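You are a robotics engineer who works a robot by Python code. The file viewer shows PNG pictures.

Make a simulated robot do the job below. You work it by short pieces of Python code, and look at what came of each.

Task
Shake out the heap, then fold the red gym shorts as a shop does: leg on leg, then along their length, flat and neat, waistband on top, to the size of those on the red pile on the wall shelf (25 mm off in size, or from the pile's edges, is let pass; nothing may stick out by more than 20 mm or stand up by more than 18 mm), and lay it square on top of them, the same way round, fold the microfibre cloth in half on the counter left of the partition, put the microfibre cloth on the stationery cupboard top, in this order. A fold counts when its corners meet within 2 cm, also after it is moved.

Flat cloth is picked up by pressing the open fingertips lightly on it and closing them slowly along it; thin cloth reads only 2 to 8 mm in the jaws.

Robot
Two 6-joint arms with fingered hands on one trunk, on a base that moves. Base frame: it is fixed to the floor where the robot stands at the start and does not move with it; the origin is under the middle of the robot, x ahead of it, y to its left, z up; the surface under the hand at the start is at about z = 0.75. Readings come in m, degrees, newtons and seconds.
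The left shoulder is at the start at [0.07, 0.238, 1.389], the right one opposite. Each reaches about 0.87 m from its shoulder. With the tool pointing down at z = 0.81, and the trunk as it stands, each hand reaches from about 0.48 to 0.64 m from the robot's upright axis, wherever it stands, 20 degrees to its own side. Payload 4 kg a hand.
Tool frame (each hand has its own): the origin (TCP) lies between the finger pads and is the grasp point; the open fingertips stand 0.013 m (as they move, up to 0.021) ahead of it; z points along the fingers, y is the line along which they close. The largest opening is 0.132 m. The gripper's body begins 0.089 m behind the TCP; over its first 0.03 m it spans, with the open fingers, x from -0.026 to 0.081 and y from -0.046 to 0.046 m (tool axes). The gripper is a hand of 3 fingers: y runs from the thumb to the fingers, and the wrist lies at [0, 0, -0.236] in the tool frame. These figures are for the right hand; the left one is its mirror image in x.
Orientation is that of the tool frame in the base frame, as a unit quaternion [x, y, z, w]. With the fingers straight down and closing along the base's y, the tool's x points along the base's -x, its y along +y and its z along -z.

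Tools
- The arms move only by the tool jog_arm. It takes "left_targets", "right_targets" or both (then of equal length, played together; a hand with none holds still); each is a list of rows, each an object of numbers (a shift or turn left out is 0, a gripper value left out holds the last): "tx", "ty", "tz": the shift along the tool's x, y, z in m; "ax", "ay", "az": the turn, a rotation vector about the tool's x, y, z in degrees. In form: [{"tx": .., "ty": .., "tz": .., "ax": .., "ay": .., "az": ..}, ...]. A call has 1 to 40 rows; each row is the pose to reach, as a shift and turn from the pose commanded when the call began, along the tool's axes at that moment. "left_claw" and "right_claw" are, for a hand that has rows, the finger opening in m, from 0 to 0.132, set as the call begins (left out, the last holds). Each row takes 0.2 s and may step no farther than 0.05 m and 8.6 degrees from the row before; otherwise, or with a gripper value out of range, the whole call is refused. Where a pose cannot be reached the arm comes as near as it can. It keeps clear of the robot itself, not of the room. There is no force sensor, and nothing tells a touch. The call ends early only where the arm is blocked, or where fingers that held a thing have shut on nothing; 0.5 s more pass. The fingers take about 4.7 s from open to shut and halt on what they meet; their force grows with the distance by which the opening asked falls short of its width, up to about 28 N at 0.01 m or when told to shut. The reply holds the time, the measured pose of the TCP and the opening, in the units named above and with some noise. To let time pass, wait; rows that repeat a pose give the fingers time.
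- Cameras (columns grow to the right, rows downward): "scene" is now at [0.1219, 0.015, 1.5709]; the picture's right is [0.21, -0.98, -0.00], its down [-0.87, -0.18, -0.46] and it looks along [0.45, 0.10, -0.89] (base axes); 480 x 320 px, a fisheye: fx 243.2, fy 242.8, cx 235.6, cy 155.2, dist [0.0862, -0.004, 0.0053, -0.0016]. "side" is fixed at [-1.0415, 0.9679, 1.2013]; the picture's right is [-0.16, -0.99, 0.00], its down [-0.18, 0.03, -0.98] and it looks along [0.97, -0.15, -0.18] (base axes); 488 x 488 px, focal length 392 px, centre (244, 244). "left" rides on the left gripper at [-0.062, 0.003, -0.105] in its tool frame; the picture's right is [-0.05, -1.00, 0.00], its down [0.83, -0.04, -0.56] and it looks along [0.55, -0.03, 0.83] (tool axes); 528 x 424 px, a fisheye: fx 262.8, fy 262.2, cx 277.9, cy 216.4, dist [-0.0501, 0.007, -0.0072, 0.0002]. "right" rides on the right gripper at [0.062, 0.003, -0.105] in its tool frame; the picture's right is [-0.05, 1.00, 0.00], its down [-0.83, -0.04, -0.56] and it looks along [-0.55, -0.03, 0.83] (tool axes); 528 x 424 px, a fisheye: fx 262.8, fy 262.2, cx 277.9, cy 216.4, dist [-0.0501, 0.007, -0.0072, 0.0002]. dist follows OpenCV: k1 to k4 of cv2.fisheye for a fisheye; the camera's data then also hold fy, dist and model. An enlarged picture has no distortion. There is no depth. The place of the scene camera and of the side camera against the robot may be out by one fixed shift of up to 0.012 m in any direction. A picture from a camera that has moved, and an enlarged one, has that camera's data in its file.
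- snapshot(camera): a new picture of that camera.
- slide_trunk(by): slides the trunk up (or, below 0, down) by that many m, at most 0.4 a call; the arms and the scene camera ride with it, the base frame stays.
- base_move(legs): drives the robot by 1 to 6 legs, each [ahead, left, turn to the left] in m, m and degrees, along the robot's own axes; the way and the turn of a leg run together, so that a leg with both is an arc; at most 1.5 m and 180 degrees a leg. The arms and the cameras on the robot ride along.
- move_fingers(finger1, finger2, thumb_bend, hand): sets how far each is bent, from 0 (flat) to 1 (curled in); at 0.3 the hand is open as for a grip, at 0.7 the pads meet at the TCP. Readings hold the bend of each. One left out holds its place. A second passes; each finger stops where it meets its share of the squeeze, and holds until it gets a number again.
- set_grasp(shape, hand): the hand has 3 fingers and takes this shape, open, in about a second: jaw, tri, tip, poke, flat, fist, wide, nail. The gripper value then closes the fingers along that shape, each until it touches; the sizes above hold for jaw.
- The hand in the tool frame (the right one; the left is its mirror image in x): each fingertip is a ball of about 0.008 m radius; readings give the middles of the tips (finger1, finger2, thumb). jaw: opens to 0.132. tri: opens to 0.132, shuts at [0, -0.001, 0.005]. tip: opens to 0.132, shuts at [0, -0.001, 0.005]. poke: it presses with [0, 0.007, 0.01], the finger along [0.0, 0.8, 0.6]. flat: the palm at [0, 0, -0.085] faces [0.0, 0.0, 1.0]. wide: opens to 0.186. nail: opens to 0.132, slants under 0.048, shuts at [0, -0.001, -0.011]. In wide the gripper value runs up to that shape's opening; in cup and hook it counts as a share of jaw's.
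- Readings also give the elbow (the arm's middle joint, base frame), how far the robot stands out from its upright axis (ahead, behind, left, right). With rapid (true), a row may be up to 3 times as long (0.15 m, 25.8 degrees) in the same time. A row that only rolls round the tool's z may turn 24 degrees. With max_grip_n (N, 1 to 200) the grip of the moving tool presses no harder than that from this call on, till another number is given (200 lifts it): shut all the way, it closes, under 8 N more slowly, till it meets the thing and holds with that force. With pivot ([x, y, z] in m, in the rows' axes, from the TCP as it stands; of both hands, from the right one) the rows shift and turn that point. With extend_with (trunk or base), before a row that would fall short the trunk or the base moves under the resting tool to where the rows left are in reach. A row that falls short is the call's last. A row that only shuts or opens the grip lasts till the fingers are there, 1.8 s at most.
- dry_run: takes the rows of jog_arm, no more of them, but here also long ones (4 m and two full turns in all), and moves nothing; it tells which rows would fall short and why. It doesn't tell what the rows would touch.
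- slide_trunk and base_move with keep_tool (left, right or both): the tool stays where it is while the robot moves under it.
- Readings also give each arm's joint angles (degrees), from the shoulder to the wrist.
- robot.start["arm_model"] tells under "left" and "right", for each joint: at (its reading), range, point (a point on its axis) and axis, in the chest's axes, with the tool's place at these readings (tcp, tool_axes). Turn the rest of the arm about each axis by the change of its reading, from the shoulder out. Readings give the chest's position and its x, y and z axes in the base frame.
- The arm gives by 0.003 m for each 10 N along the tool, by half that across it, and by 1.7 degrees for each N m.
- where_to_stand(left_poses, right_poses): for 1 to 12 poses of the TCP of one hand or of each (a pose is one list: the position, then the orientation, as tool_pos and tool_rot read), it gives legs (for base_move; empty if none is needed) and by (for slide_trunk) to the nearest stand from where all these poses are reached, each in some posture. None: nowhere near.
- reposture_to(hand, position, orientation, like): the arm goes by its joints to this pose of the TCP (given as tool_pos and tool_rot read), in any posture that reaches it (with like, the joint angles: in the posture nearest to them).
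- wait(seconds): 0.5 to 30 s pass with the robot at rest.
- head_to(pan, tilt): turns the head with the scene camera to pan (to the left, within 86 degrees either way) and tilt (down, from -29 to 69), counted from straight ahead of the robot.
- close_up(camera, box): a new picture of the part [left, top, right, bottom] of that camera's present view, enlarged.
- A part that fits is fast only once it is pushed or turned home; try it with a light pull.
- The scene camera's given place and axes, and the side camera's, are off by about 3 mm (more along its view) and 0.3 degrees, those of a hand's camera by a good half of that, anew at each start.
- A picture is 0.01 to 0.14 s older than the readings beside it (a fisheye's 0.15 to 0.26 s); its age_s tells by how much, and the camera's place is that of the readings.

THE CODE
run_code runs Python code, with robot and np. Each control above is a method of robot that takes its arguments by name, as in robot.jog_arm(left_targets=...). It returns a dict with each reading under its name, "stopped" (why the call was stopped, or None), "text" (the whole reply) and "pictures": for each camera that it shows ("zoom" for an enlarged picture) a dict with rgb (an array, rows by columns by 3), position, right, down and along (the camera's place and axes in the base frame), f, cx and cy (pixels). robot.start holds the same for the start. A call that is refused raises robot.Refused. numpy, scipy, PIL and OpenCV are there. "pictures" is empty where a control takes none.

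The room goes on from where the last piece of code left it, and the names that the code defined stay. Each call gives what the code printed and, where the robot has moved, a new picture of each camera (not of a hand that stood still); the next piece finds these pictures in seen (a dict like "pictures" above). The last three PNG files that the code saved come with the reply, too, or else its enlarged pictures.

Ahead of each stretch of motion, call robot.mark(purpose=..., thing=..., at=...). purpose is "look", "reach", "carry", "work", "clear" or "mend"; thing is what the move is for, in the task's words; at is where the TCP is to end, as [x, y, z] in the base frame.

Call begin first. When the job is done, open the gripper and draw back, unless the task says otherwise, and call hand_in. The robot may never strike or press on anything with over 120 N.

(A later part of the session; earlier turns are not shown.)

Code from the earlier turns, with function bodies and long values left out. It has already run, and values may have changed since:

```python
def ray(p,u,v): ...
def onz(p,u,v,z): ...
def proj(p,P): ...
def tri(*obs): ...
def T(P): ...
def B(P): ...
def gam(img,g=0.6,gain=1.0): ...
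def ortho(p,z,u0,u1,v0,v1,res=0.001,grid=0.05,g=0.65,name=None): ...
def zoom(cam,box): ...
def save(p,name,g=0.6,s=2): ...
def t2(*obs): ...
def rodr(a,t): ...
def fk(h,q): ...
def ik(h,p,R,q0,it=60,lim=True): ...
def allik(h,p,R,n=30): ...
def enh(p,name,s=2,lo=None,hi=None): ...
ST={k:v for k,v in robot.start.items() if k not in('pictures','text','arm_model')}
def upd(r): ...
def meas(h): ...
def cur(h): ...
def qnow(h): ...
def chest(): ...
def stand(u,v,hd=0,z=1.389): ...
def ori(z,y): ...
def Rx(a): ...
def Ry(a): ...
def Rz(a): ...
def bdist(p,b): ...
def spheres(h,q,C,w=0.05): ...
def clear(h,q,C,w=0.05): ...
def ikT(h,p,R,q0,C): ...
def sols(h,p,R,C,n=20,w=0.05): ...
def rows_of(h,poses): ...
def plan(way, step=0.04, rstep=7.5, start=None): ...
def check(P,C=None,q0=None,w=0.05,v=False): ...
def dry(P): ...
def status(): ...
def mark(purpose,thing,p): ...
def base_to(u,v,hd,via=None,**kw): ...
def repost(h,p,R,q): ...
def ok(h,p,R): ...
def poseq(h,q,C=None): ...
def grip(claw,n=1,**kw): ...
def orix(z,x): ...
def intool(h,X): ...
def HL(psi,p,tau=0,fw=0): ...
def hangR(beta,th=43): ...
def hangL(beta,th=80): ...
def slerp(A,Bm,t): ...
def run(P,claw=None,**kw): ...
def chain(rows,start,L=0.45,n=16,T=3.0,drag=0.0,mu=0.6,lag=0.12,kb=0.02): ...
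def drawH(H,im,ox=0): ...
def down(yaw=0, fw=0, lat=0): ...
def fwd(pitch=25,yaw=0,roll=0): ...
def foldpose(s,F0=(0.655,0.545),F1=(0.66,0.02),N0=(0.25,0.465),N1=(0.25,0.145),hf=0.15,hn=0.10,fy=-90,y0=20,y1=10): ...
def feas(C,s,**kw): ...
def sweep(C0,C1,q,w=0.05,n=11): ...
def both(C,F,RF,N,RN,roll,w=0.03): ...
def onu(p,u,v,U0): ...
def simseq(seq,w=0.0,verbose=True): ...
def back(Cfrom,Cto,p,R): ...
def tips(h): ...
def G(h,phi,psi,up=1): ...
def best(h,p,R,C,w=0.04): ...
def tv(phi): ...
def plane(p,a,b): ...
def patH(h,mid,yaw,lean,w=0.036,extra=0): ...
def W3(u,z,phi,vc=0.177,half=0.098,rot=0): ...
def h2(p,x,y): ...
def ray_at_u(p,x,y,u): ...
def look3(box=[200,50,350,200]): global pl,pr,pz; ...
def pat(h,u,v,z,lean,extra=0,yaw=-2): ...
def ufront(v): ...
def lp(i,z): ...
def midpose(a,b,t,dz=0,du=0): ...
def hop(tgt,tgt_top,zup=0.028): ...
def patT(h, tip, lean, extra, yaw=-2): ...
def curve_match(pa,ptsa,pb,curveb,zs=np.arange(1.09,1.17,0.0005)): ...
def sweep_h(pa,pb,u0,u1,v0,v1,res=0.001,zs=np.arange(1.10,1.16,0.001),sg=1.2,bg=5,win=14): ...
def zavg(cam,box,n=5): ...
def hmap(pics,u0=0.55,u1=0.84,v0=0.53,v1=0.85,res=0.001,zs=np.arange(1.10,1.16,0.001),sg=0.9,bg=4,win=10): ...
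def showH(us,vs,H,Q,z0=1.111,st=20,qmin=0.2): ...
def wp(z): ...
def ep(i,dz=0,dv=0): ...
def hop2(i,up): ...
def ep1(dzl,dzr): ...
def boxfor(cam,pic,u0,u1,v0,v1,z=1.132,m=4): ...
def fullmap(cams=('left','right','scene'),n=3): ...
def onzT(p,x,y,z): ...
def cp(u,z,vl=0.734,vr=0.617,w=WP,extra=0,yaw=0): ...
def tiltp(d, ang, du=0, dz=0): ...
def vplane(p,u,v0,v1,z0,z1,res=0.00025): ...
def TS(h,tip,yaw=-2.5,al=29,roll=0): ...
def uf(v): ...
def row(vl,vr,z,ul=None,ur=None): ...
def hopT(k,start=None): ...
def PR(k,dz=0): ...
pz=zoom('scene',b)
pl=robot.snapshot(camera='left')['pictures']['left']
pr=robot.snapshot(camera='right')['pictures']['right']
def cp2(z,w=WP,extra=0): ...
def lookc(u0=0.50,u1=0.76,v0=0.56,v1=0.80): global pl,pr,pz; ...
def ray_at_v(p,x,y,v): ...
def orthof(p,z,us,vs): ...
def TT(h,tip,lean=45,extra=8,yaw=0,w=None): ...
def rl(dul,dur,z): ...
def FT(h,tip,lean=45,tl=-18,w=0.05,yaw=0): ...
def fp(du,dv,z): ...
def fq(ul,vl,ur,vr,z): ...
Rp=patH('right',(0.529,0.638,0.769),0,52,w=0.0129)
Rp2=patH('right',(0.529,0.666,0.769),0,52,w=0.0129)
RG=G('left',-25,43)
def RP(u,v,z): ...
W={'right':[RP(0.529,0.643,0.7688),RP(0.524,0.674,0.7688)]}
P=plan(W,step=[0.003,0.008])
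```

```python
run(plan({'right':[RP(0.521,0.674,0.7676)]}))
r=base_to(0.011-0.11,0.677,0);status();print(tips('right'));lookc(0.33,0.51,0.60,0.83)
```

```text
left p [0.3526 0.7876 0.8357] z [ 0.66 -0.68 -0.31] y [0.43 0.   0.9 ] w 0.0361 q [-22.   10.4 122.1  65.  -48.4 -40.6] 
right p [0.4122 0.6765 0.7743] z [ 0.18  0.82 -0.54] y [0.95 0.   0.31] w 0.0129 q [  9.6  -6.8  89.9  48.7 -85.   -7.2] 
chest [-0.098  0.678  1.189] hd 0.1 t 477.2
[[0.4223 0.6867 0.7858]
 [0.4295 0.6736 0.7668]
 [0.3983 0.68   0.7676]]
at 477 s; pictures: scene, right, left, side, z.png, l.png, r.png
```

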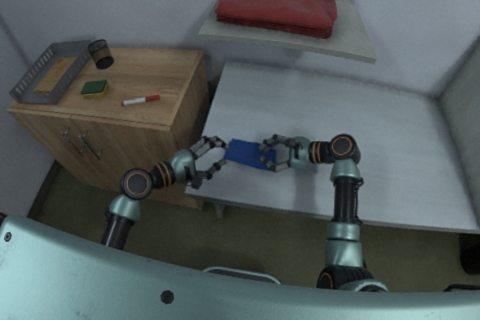

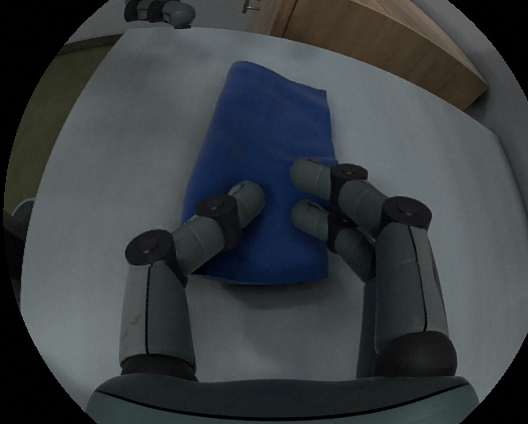

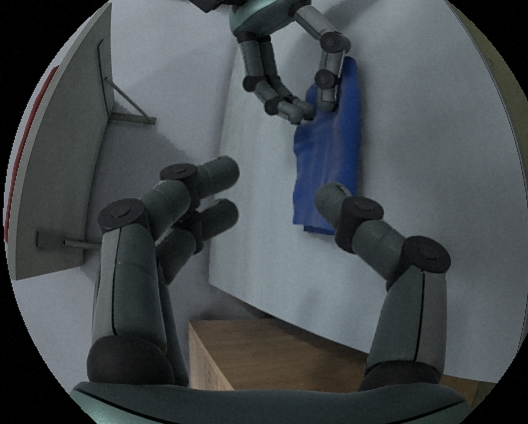

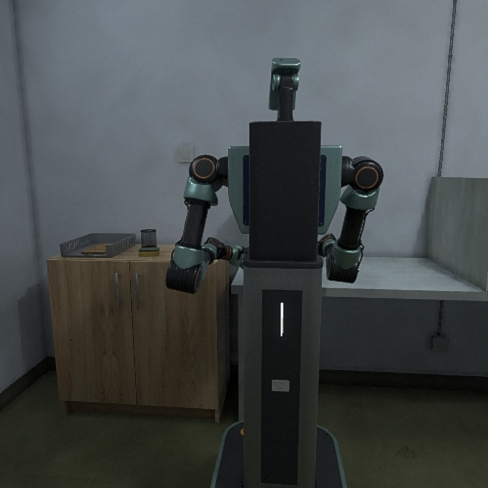

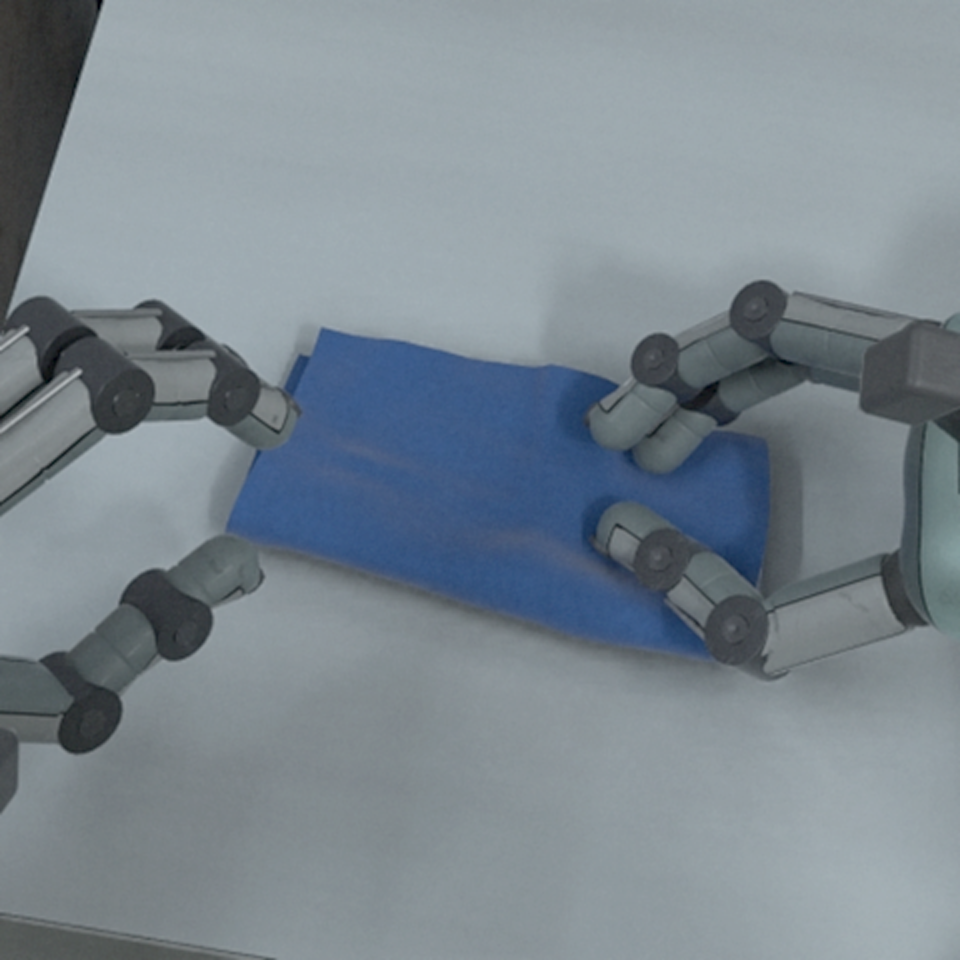

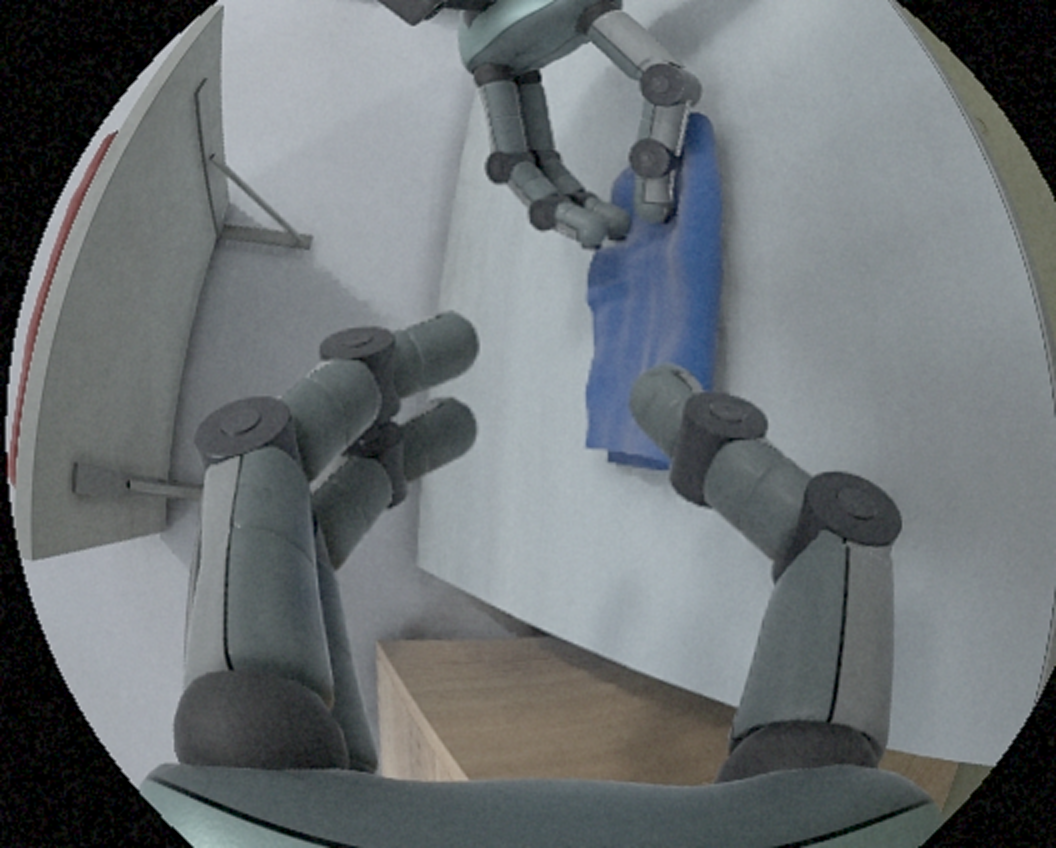

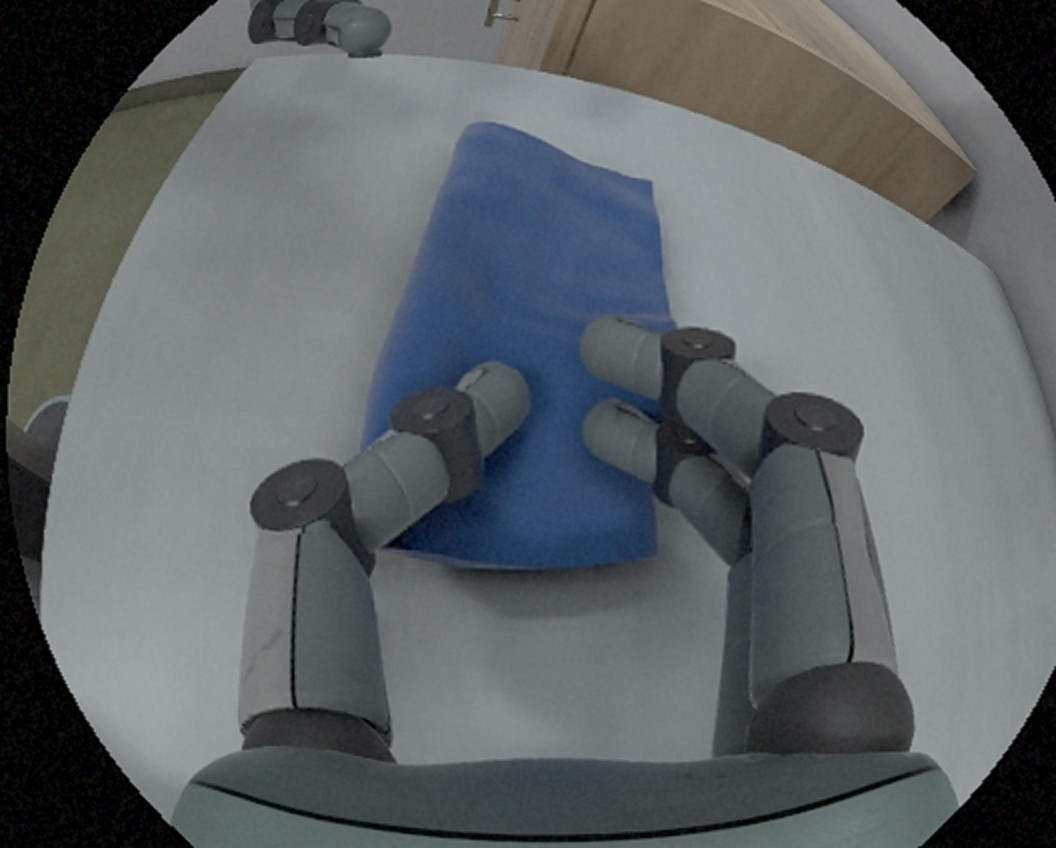

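```python
r=base_to(-0.098-0.125,0.678,0);status();print(tips('right'));lookc(0.21,0.39,0.60,0.83)
```

```text
left p [0.2254 0.7913 0.8357] z [ 0.67 -0.68 -0.31] y [0.43 0.   0.9 ] w 0.0361 q [-22.1  10.5 122.2  65.  -48.4 -40.6] 
right p [0.2852 0.6801 0.7743] z [ 0.18  0.82 -0.54] y [0.95 0.   0.31] w 0.0133 q [  9.5  -6.8  90.   48.7 -85.1  -7.2] 
chest [-0.225  0.681  1.189] hd 0.2 t 482.6
[[0.2953 0.6903 0.7858]
 [0.3025 0.6773 0.7668]
 [0.2713 0.6836 0.7676]]
at 483 s; pictures: scene, right, left, side, z.png, l.png, r.png
```

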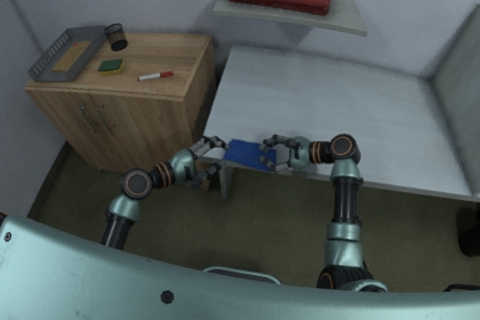

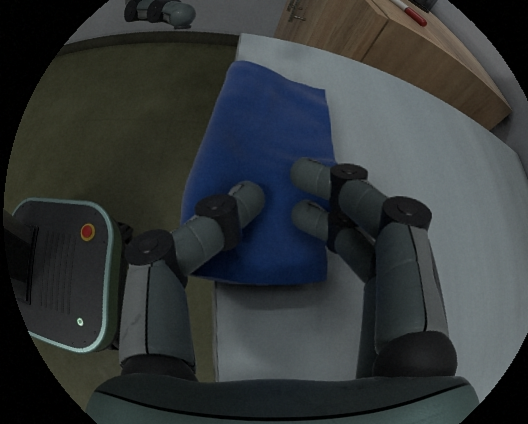

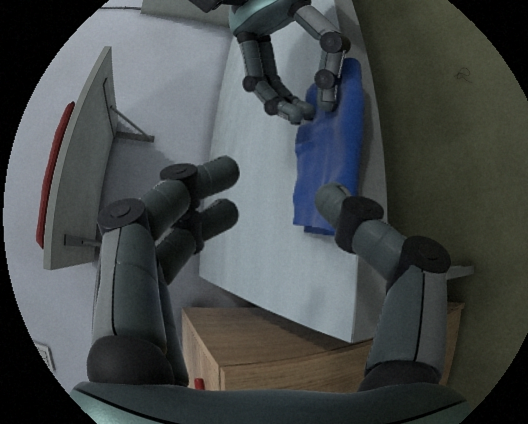

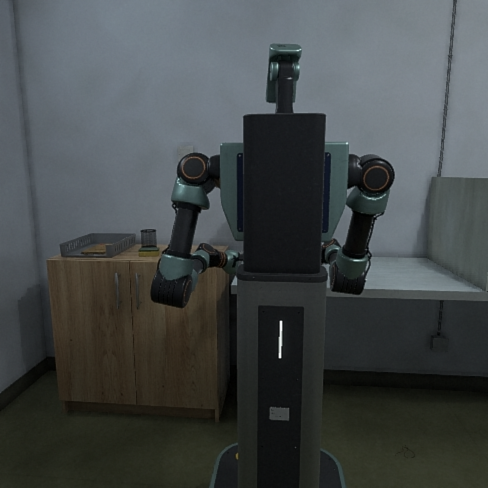

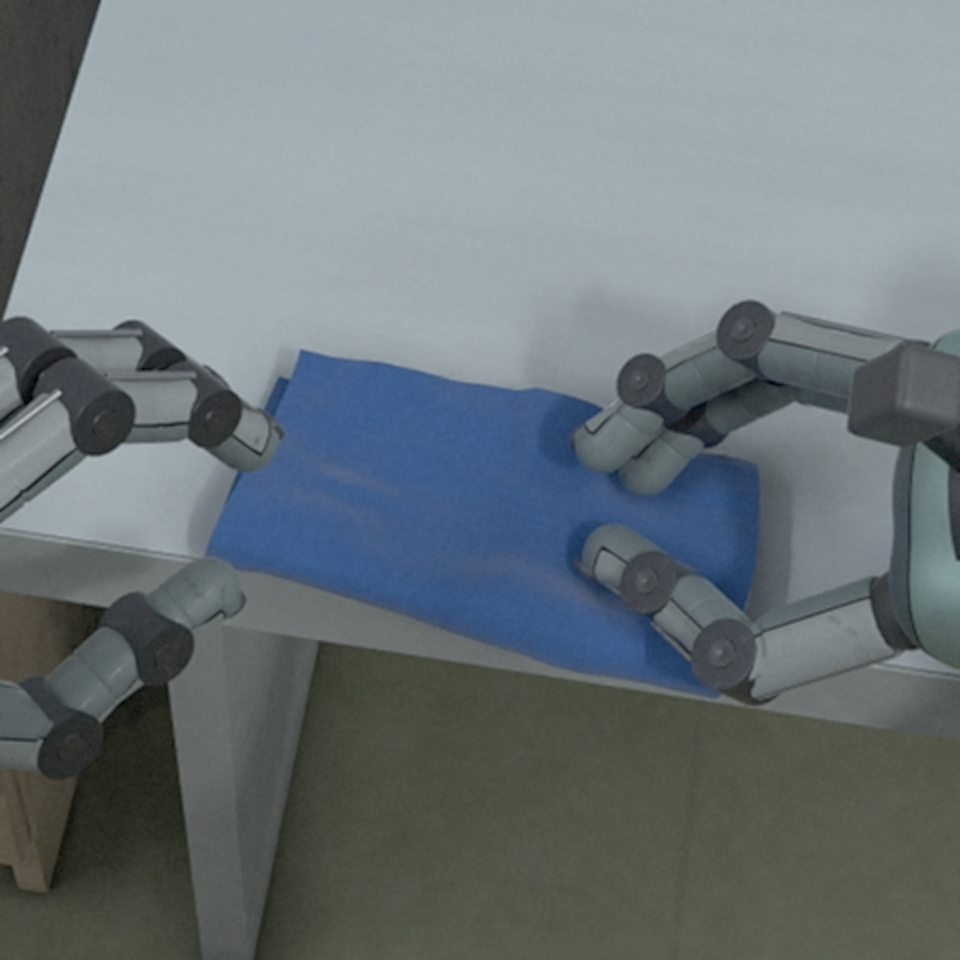

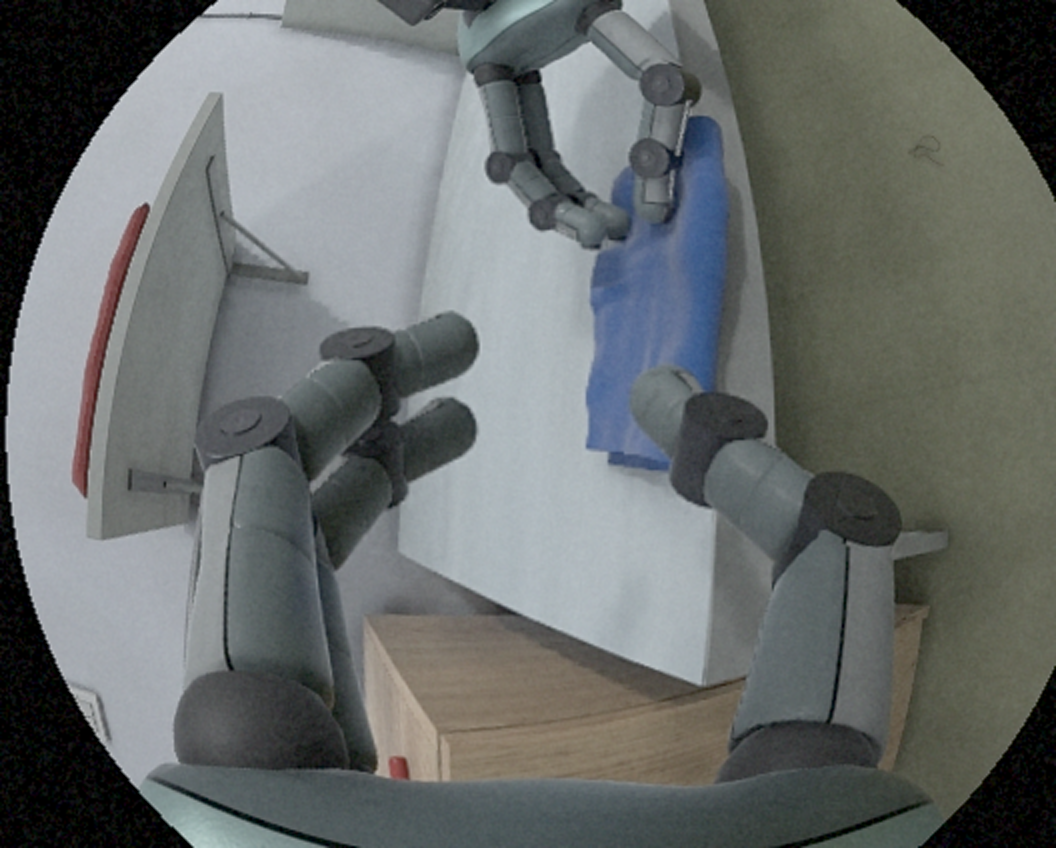

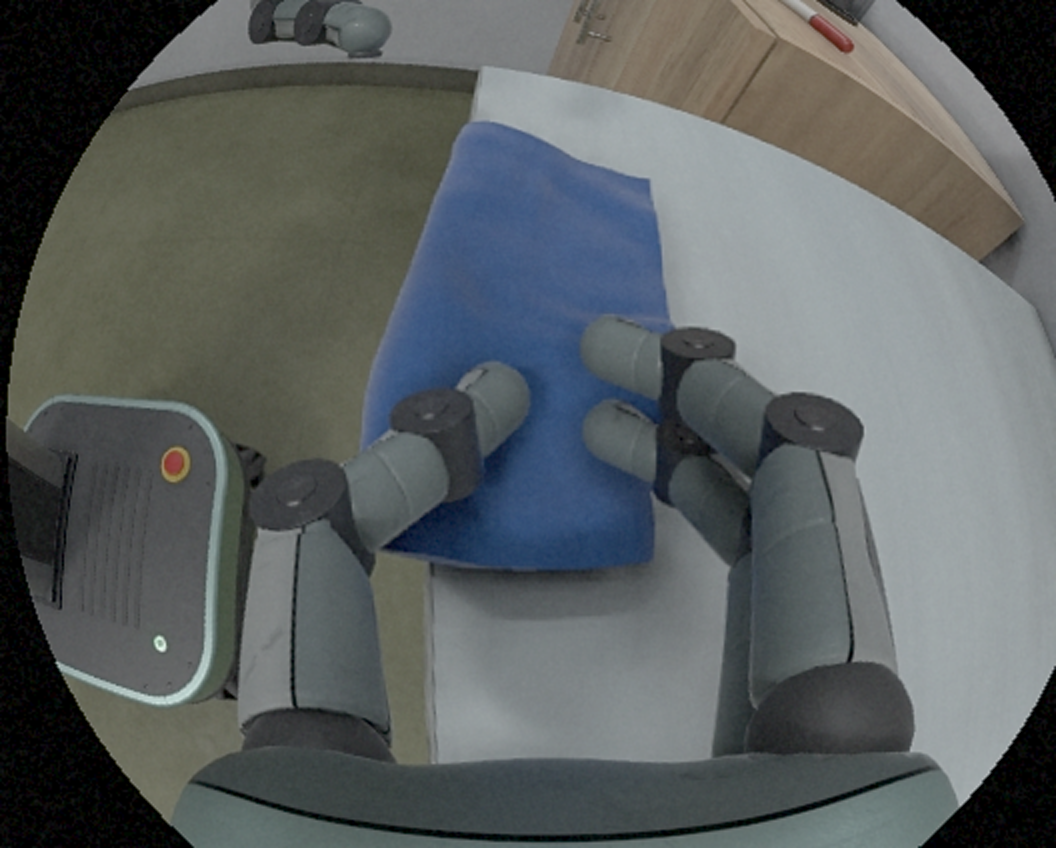

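```python
print('edge scene',[np.round(T(onz(pz,x/2,y/2,0.75)),4) for x,y in [(0,529),(200,556),(900,665)]])
print('edge right',[np.round(T(onz(pr,x/2,y/2,0.75)),4) for x,y in [(482,67),(433,600),(438,750)]])
print('edge left',[np.round(T(onz(pl,x/2,y/2,0.75)),4) for x,y in [(716,520),(704,684),(672,60)]])
print('fold',[np.round(T(onz(pz,x/2,y/2,0.762)),4) for x,y in [(207,555),(300,582),(400,612),(500,648),(600,676),(715,696)]])
print('far',[np.round(T(onz(pz,x/2,y/2,0.763)),4) for x,y in [(302,351),(440,380),(540,389),(757,465)]],np.round(T(onz(pz,280/2,378/2,0.7555)),4))
```

```text
edge scene [array([0.2631, 0.8603, 0.75  ]), array([0.2644, 0.8002, 0.75  ]), array([0.2639, 0.596 , 0.75  ])]
edge right [array([0.2586, 0.8775, 0.75  ]), array([0.2595, 0.636 , 0.75  ]), array([0.26  , 0.5968, 0.75  ])]
edge left [array([0.2607, 0.8171, 0.75  ]), array([0.2611, 0.8817, 0.75  ]), array([0.2683, 0.5668, 0.75  ])]
fold [array([0.2581, 0.7963, 0.762 ]), array([0.2539, 0.7683, 0.762 ]), array([0.2492, 0.7385, 0.762 ]), array([0.2426, 0.709 , 0.762 ]), array([0.2387, 0.6802, 0.762 ]), array([0.238 , 0.6479, 0.762 ])]
far [array([0.3332, 0.7824, 0.763 ]), array([0.3299, 0.7397, 0.763 ]), array([0.3319, 0.7097, 0.763 ]), array([0.3161, 0.6433, 0.763 ])] [0.3274 0.7883 0.7555]
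at 483 s; pictures: none, as the robot has not moved
```

```python
tp=tips('right');mid=(tp[1]+tp[2])/2;print(mid)
def RPy(u,v,z,yaw): return patH('right',(u,v,z),yaw,55,w=0.0129)
W={'right':[RPy(mid[0]-0.002,mid[1],0.7676,6),RPy(mid[0]-0.005,mid[1],0.7676,12)],'left':[((0.207,0.780,0.805),RG),((0.205,0.768,0.769),RG)]}
P=plan(W,step=0.012,rstep=2);check(P,w=0.05)
mark('reach','microfibre cloth',(0.248,0.729,0.767))
run(P,claw={'left':0.05});status();print(tips('left'),tips('right'));lookc(0.18,0.36,0.61,0.84)
```

```text
[0.2869 0.6805 0.7672]
right rows 8 ikerr 0.0002 maxdq 2 clear (0.05, 'counter', 'palm', 0) qend [ 16.  -5.  81.  52. -93. -15.]
left rows 8 ikerr 0.0002 maxdq 2 clear (0.109, 'counter', 'palm', 7) qend [-25.   3. 112.  70. -47. -58.]
arm-arm 0.083
left p [0.2055 0.7682 0.7687] z [ 0.67 -0.68 -0.31] y [0.43 0.   0.9 ] w 0.0502 q [-25.3   2.4 112.7  69.6 -46.6 -58.2] ('err', array([ 0.0005,  0.0002, -0.0003]))
right p [0.2797 0.6794 0.7746] z [ 0.01  0.84 -0.54] y [0.93 0.19 0.31] w 0.0133 q [ 15.9  -5.3  81.9  52.1 -93.1 -14.5] ('err', array([ 0.    , -0.0003, -0.0001]))
chest [-0.224  0.68   1.189] hd 0.2 t 484.9
[[0.2155 0.7563 0.8005]
 [0.2303 0.7739 0.7935]
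 [0.1941 0.7656 0.7362]] [[0.2876 0.6914 0.7861]
 [0.2972 0.6801 0.7671]
 [0.2654 0.6801 0.7679]]
at 485 s; pictures: scene, right, left, side, z.png, l.png, r.png
```

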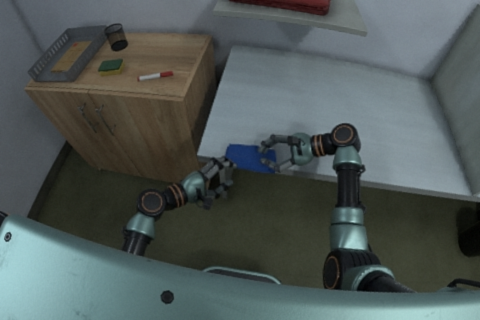

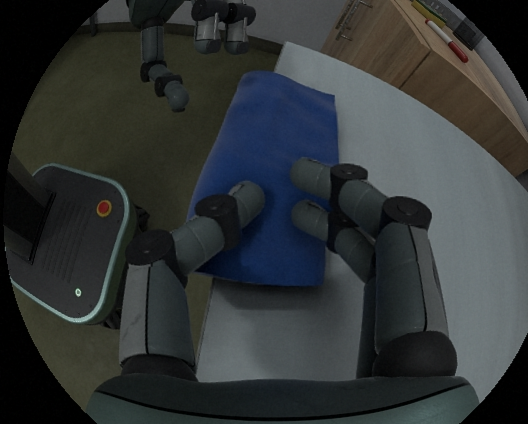

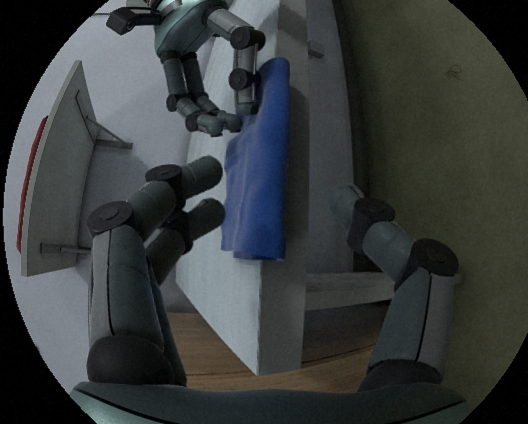

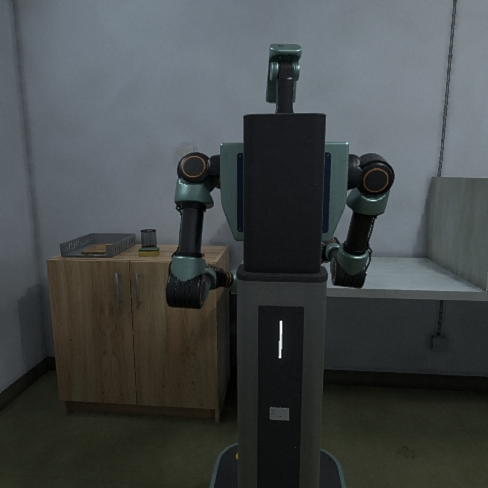

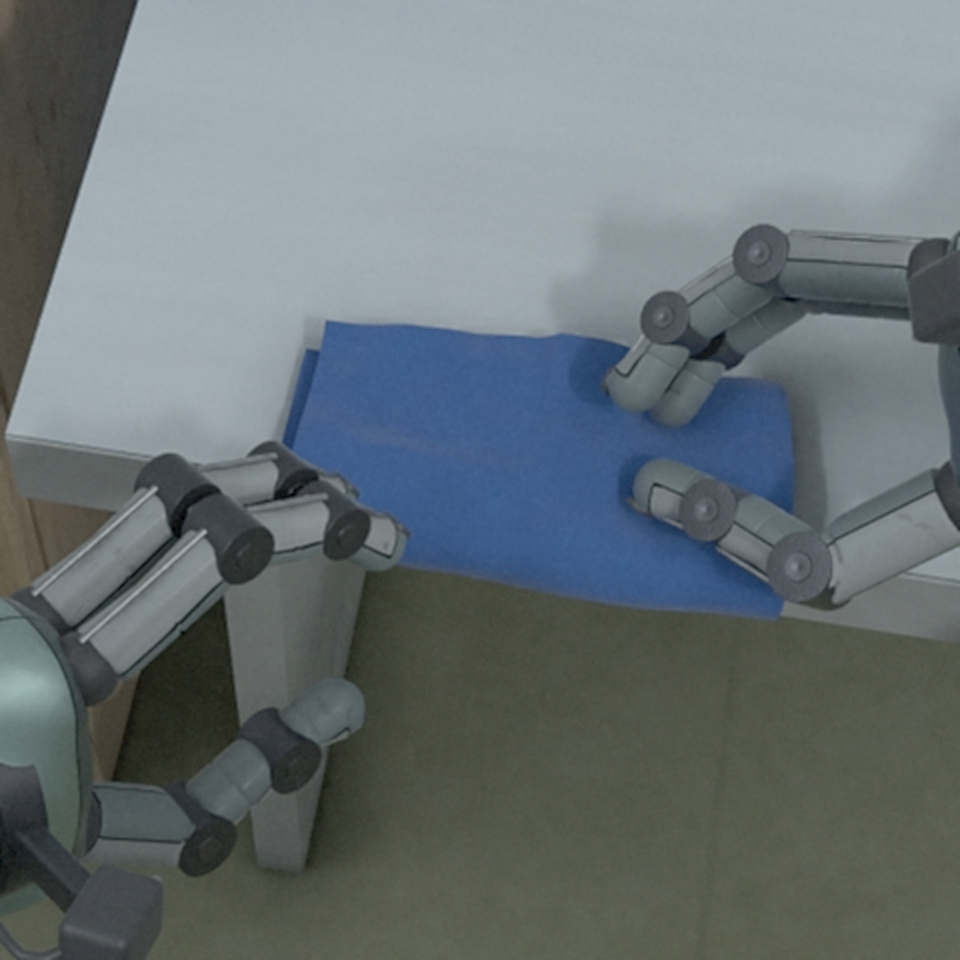

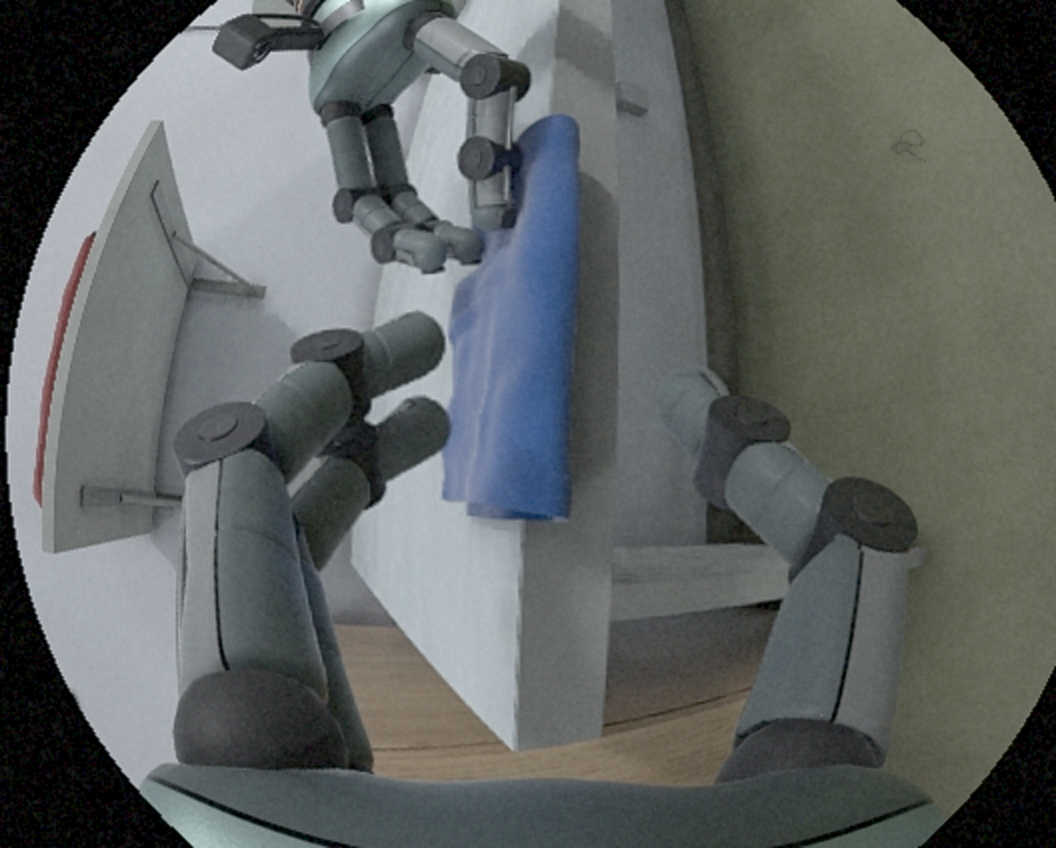

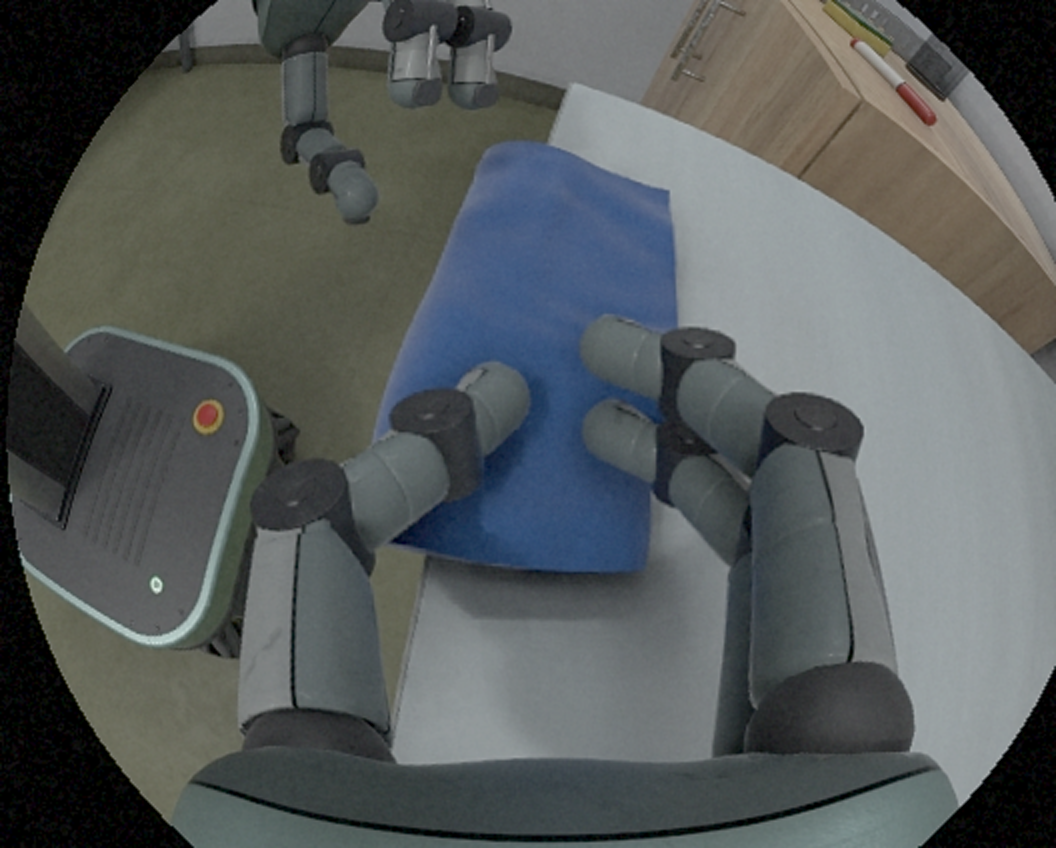

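```python
print('fold',[np.round(T(onz(pz,x/2,y/2,0.760)),4) for x,y in [(402,566),(500,584),(600,603),(700,614),(780,618)]])
print('far',[np.round(T(onz(pz,x/2,y/2,0.763)),4) for x,y in [(327,321),(440,328),(560,335),(785,388)]],np.round(T(onz(pz,306/2,351/2,0.7555)),4))
print('edge left',[np.round(T(onz(pl,x/2,y/2,0.75)),4) for x,y in [(522,540),(514,749),(556,60)]])
for x,y in [(570,510),(570,400),(574,300),(579,200),(578,130)]: print('low',ray_at_u(pl,x/2,y/2,0.236))
print(t2(h2(pl,514,749),h2(pz,5,435),h2(pr,571,83)))
```

```text
fold [array([0.2347, 0.7495, 0.76  ]), array([0.2338, 0.7205, 0.76  ]), array([0.2327, 0.6912, 0.76  ]), array([0.2342, 0.6624, 0.76  ]), array([0.237 , 0.6396, 0.76  ])]
far [array([0.3138, 0.7869, 0.763 ]), array([0.3174, 0.7521, 0.763 ]), array([0.3213, 0.7154, 0.763 ]), array([0.314 , 0.6455, 0.763 ])] [0.3067 0.7923 0.7555]
edge left [array([0.2645, 0.8027, 0.75  ]), array([0.2656, 0.8832, 0.75  ]), array([0.2593, 0.5789, 0.75  ])]
low [0.236  0.7919 0.7474]
low [0.236  0.7589 0.7489]
low [0.236  0.7259 0.7487]
low [0.236  0.6858 0.7479]
low [0.236  0.6507 0.7491]
(array([0.2607, 0.8783, 0.7514]), [0.0023, 0.0022, 0.0022])
at 485 s; pictures: none, as the robot has not moved
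```

```python
W={'left':[((0.236,0.737,0.7665),RG),((0.2465,0.726,0.7665),RG)]}
P=plan(W,step=[0.015,0.008]);check(P,w=0.04)
run(P,claw={'left':0.04})
grip({'left':0.007},n=1,max_grip_n=4);status();print(tips('left'));lookc(0.18,0.36,0.61,0.84)
```

```text
left rows 5 ikerr 0.0002 maxdq 2 clear (0.07, 'counter', 'palm', 4) qend [-17.  -7. 106.  61. -50. -58.]
left p [0.2477 0.7265 0.7663] z [ 0.66 -0.68 -0.31] y [ 0.43 -0.    0.9 ] w 0.0122 q [-17.6  -6.9 106.5  60.7 -50.2 -58.2] ('err', array([ 0.0012,  0.0005, -0.0002]))
right p [0.2797 0.6793 0.7746] z [ 0.01  0.84 -0.54] y [0.93 0.19 0.31] w 0.0133 q [ 15.8  -5.3  82.   52.1 -93.1 -14.5] ('err', array([ 0.0001, -0.0004, -0.0001]))
chest [-0.224  0.68   1.189] hd 0.2 t 487.7
[[0.2487 0.7141 0.7791]
 [0.2628 0.7319 0.7727]
 [0.2451 0.725  0.755 ]]
at 488 s; pictures: scene, left, side, z.png, l.png, r.png
```

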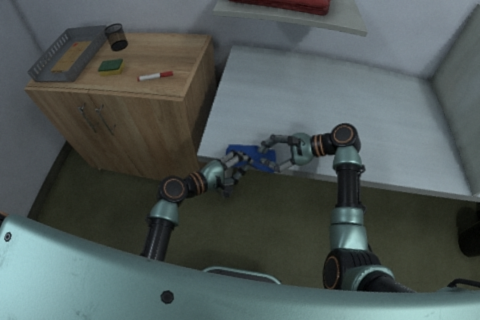

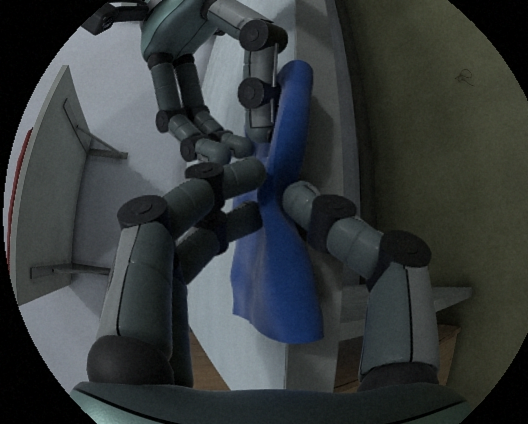

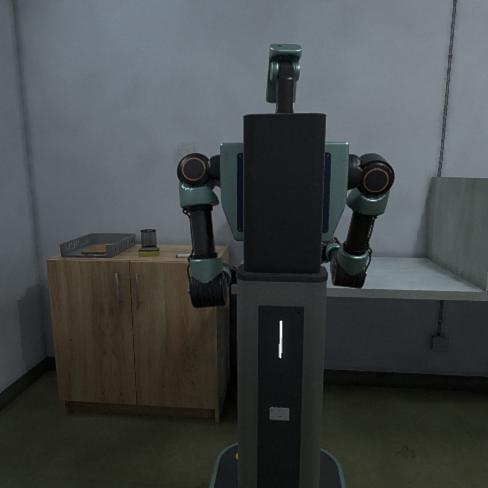

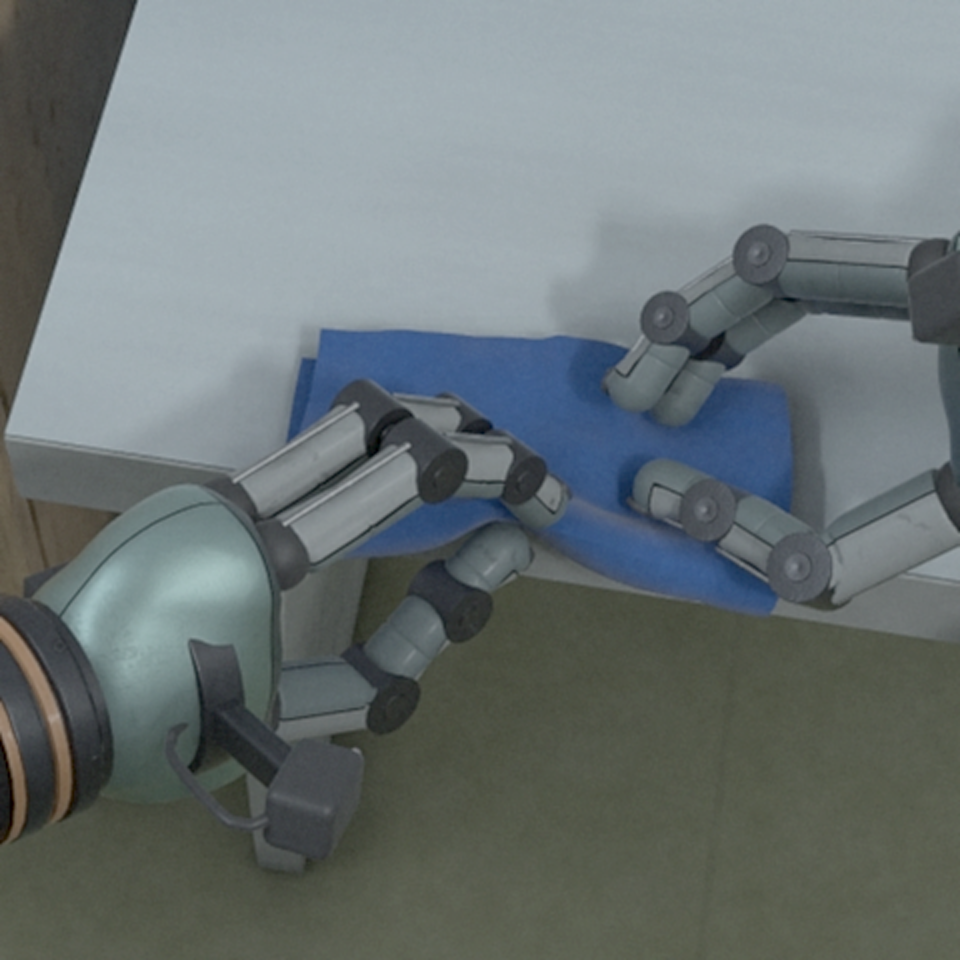

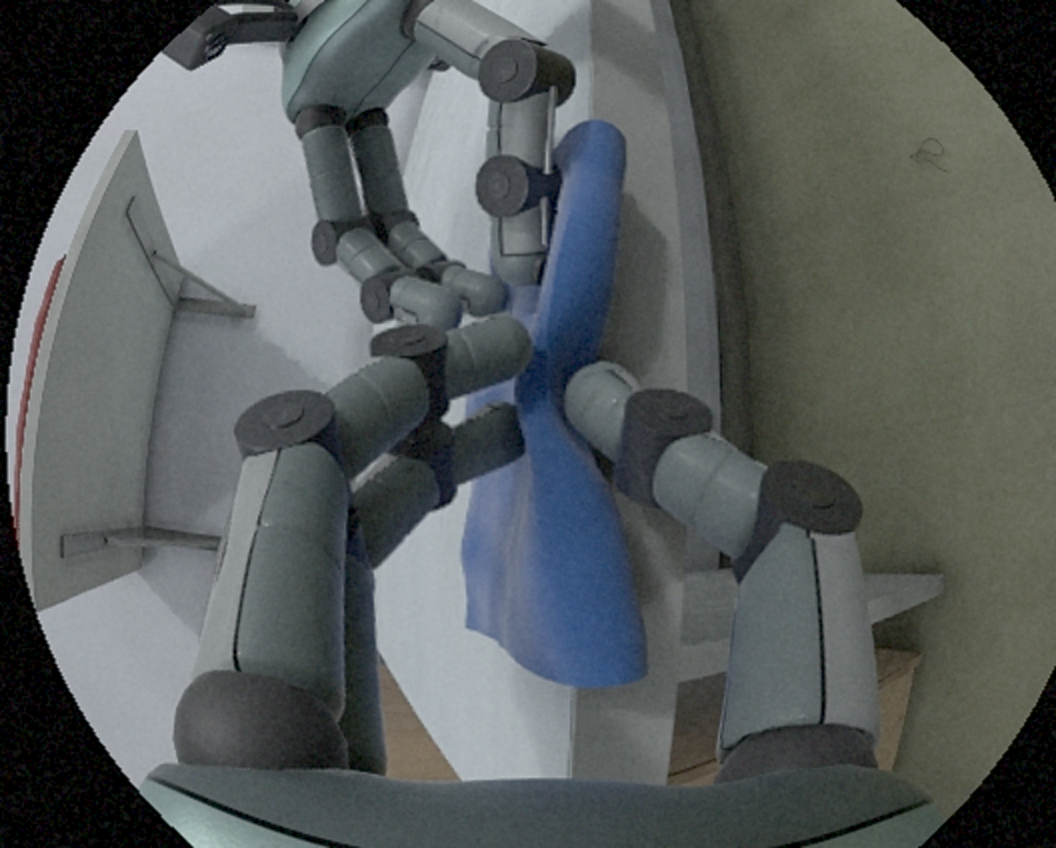

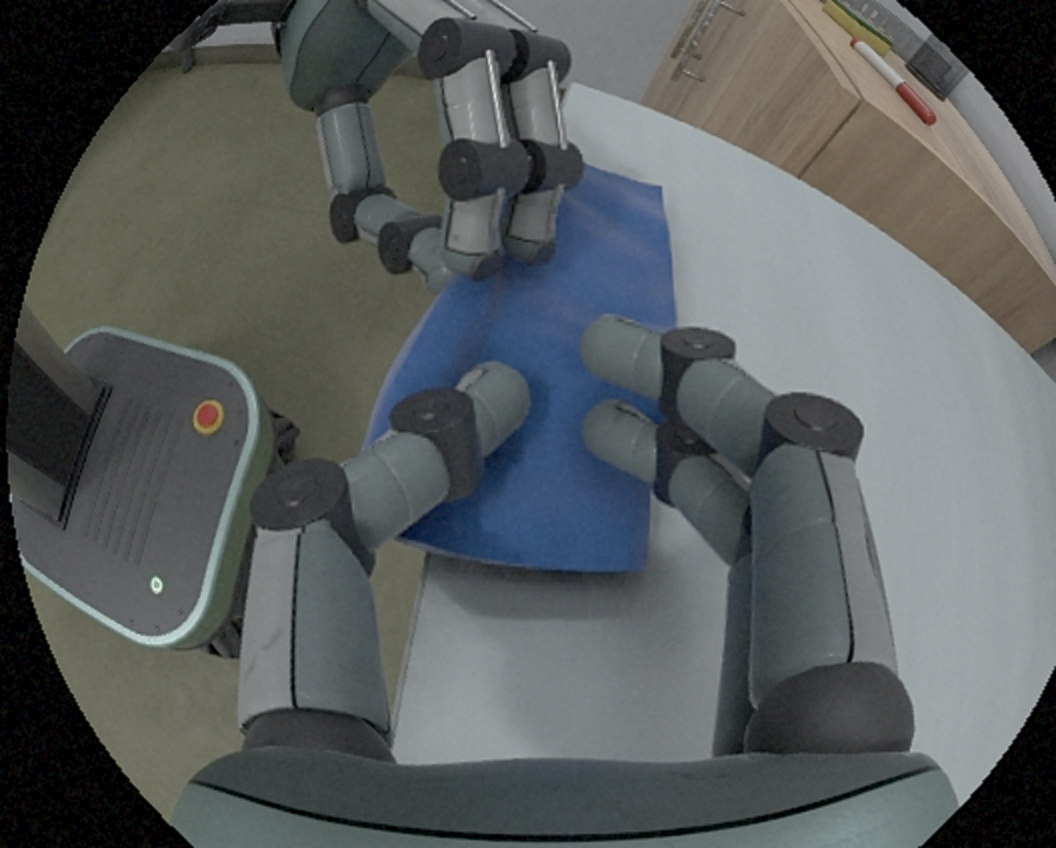

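```python
print({k:v for k,v in ST.items() if k.startswith('left') or k in('stopped',)})
print(ST.get('text','')[:1500])
zl=zoom('left',[215,140,335,260]);save(zl,'zl.png')
zs=zoom('scene',boxfor('scene',robot.snapshot(camera='scene')['pictures']['scene'],0.21,0.29,0.68,0.77,z=0.77));save(zs,'zs.png')
```

```text
{'stopped': None, 'left_tool_pos': [0.4211, 0.6417, 0.7663], 'left_tool_rot': [0.742, 0.325, 0.06, 0.584], 'left_width': 0.0122, 'left_shape': 'jaw', 'left_bend': [0.68, 0.68, 0.67], 'left_fingertips': [[-0.0121, 0.012, 0.0052], [0.0115, 0.0122, 0.0043], [0.0006, -0.0113, 0.0028]], 'left_joint angles': [-17.6, -6.9, 0.0, 106.5, 60.7, -50.2, -58.2], 'left_elbow': [0.002, 0.908, 0.877], "left joints allow a turn about the tool's z of": [110.0, -230.0]}
at 488 s; pictures: zl.png, zs.png
```

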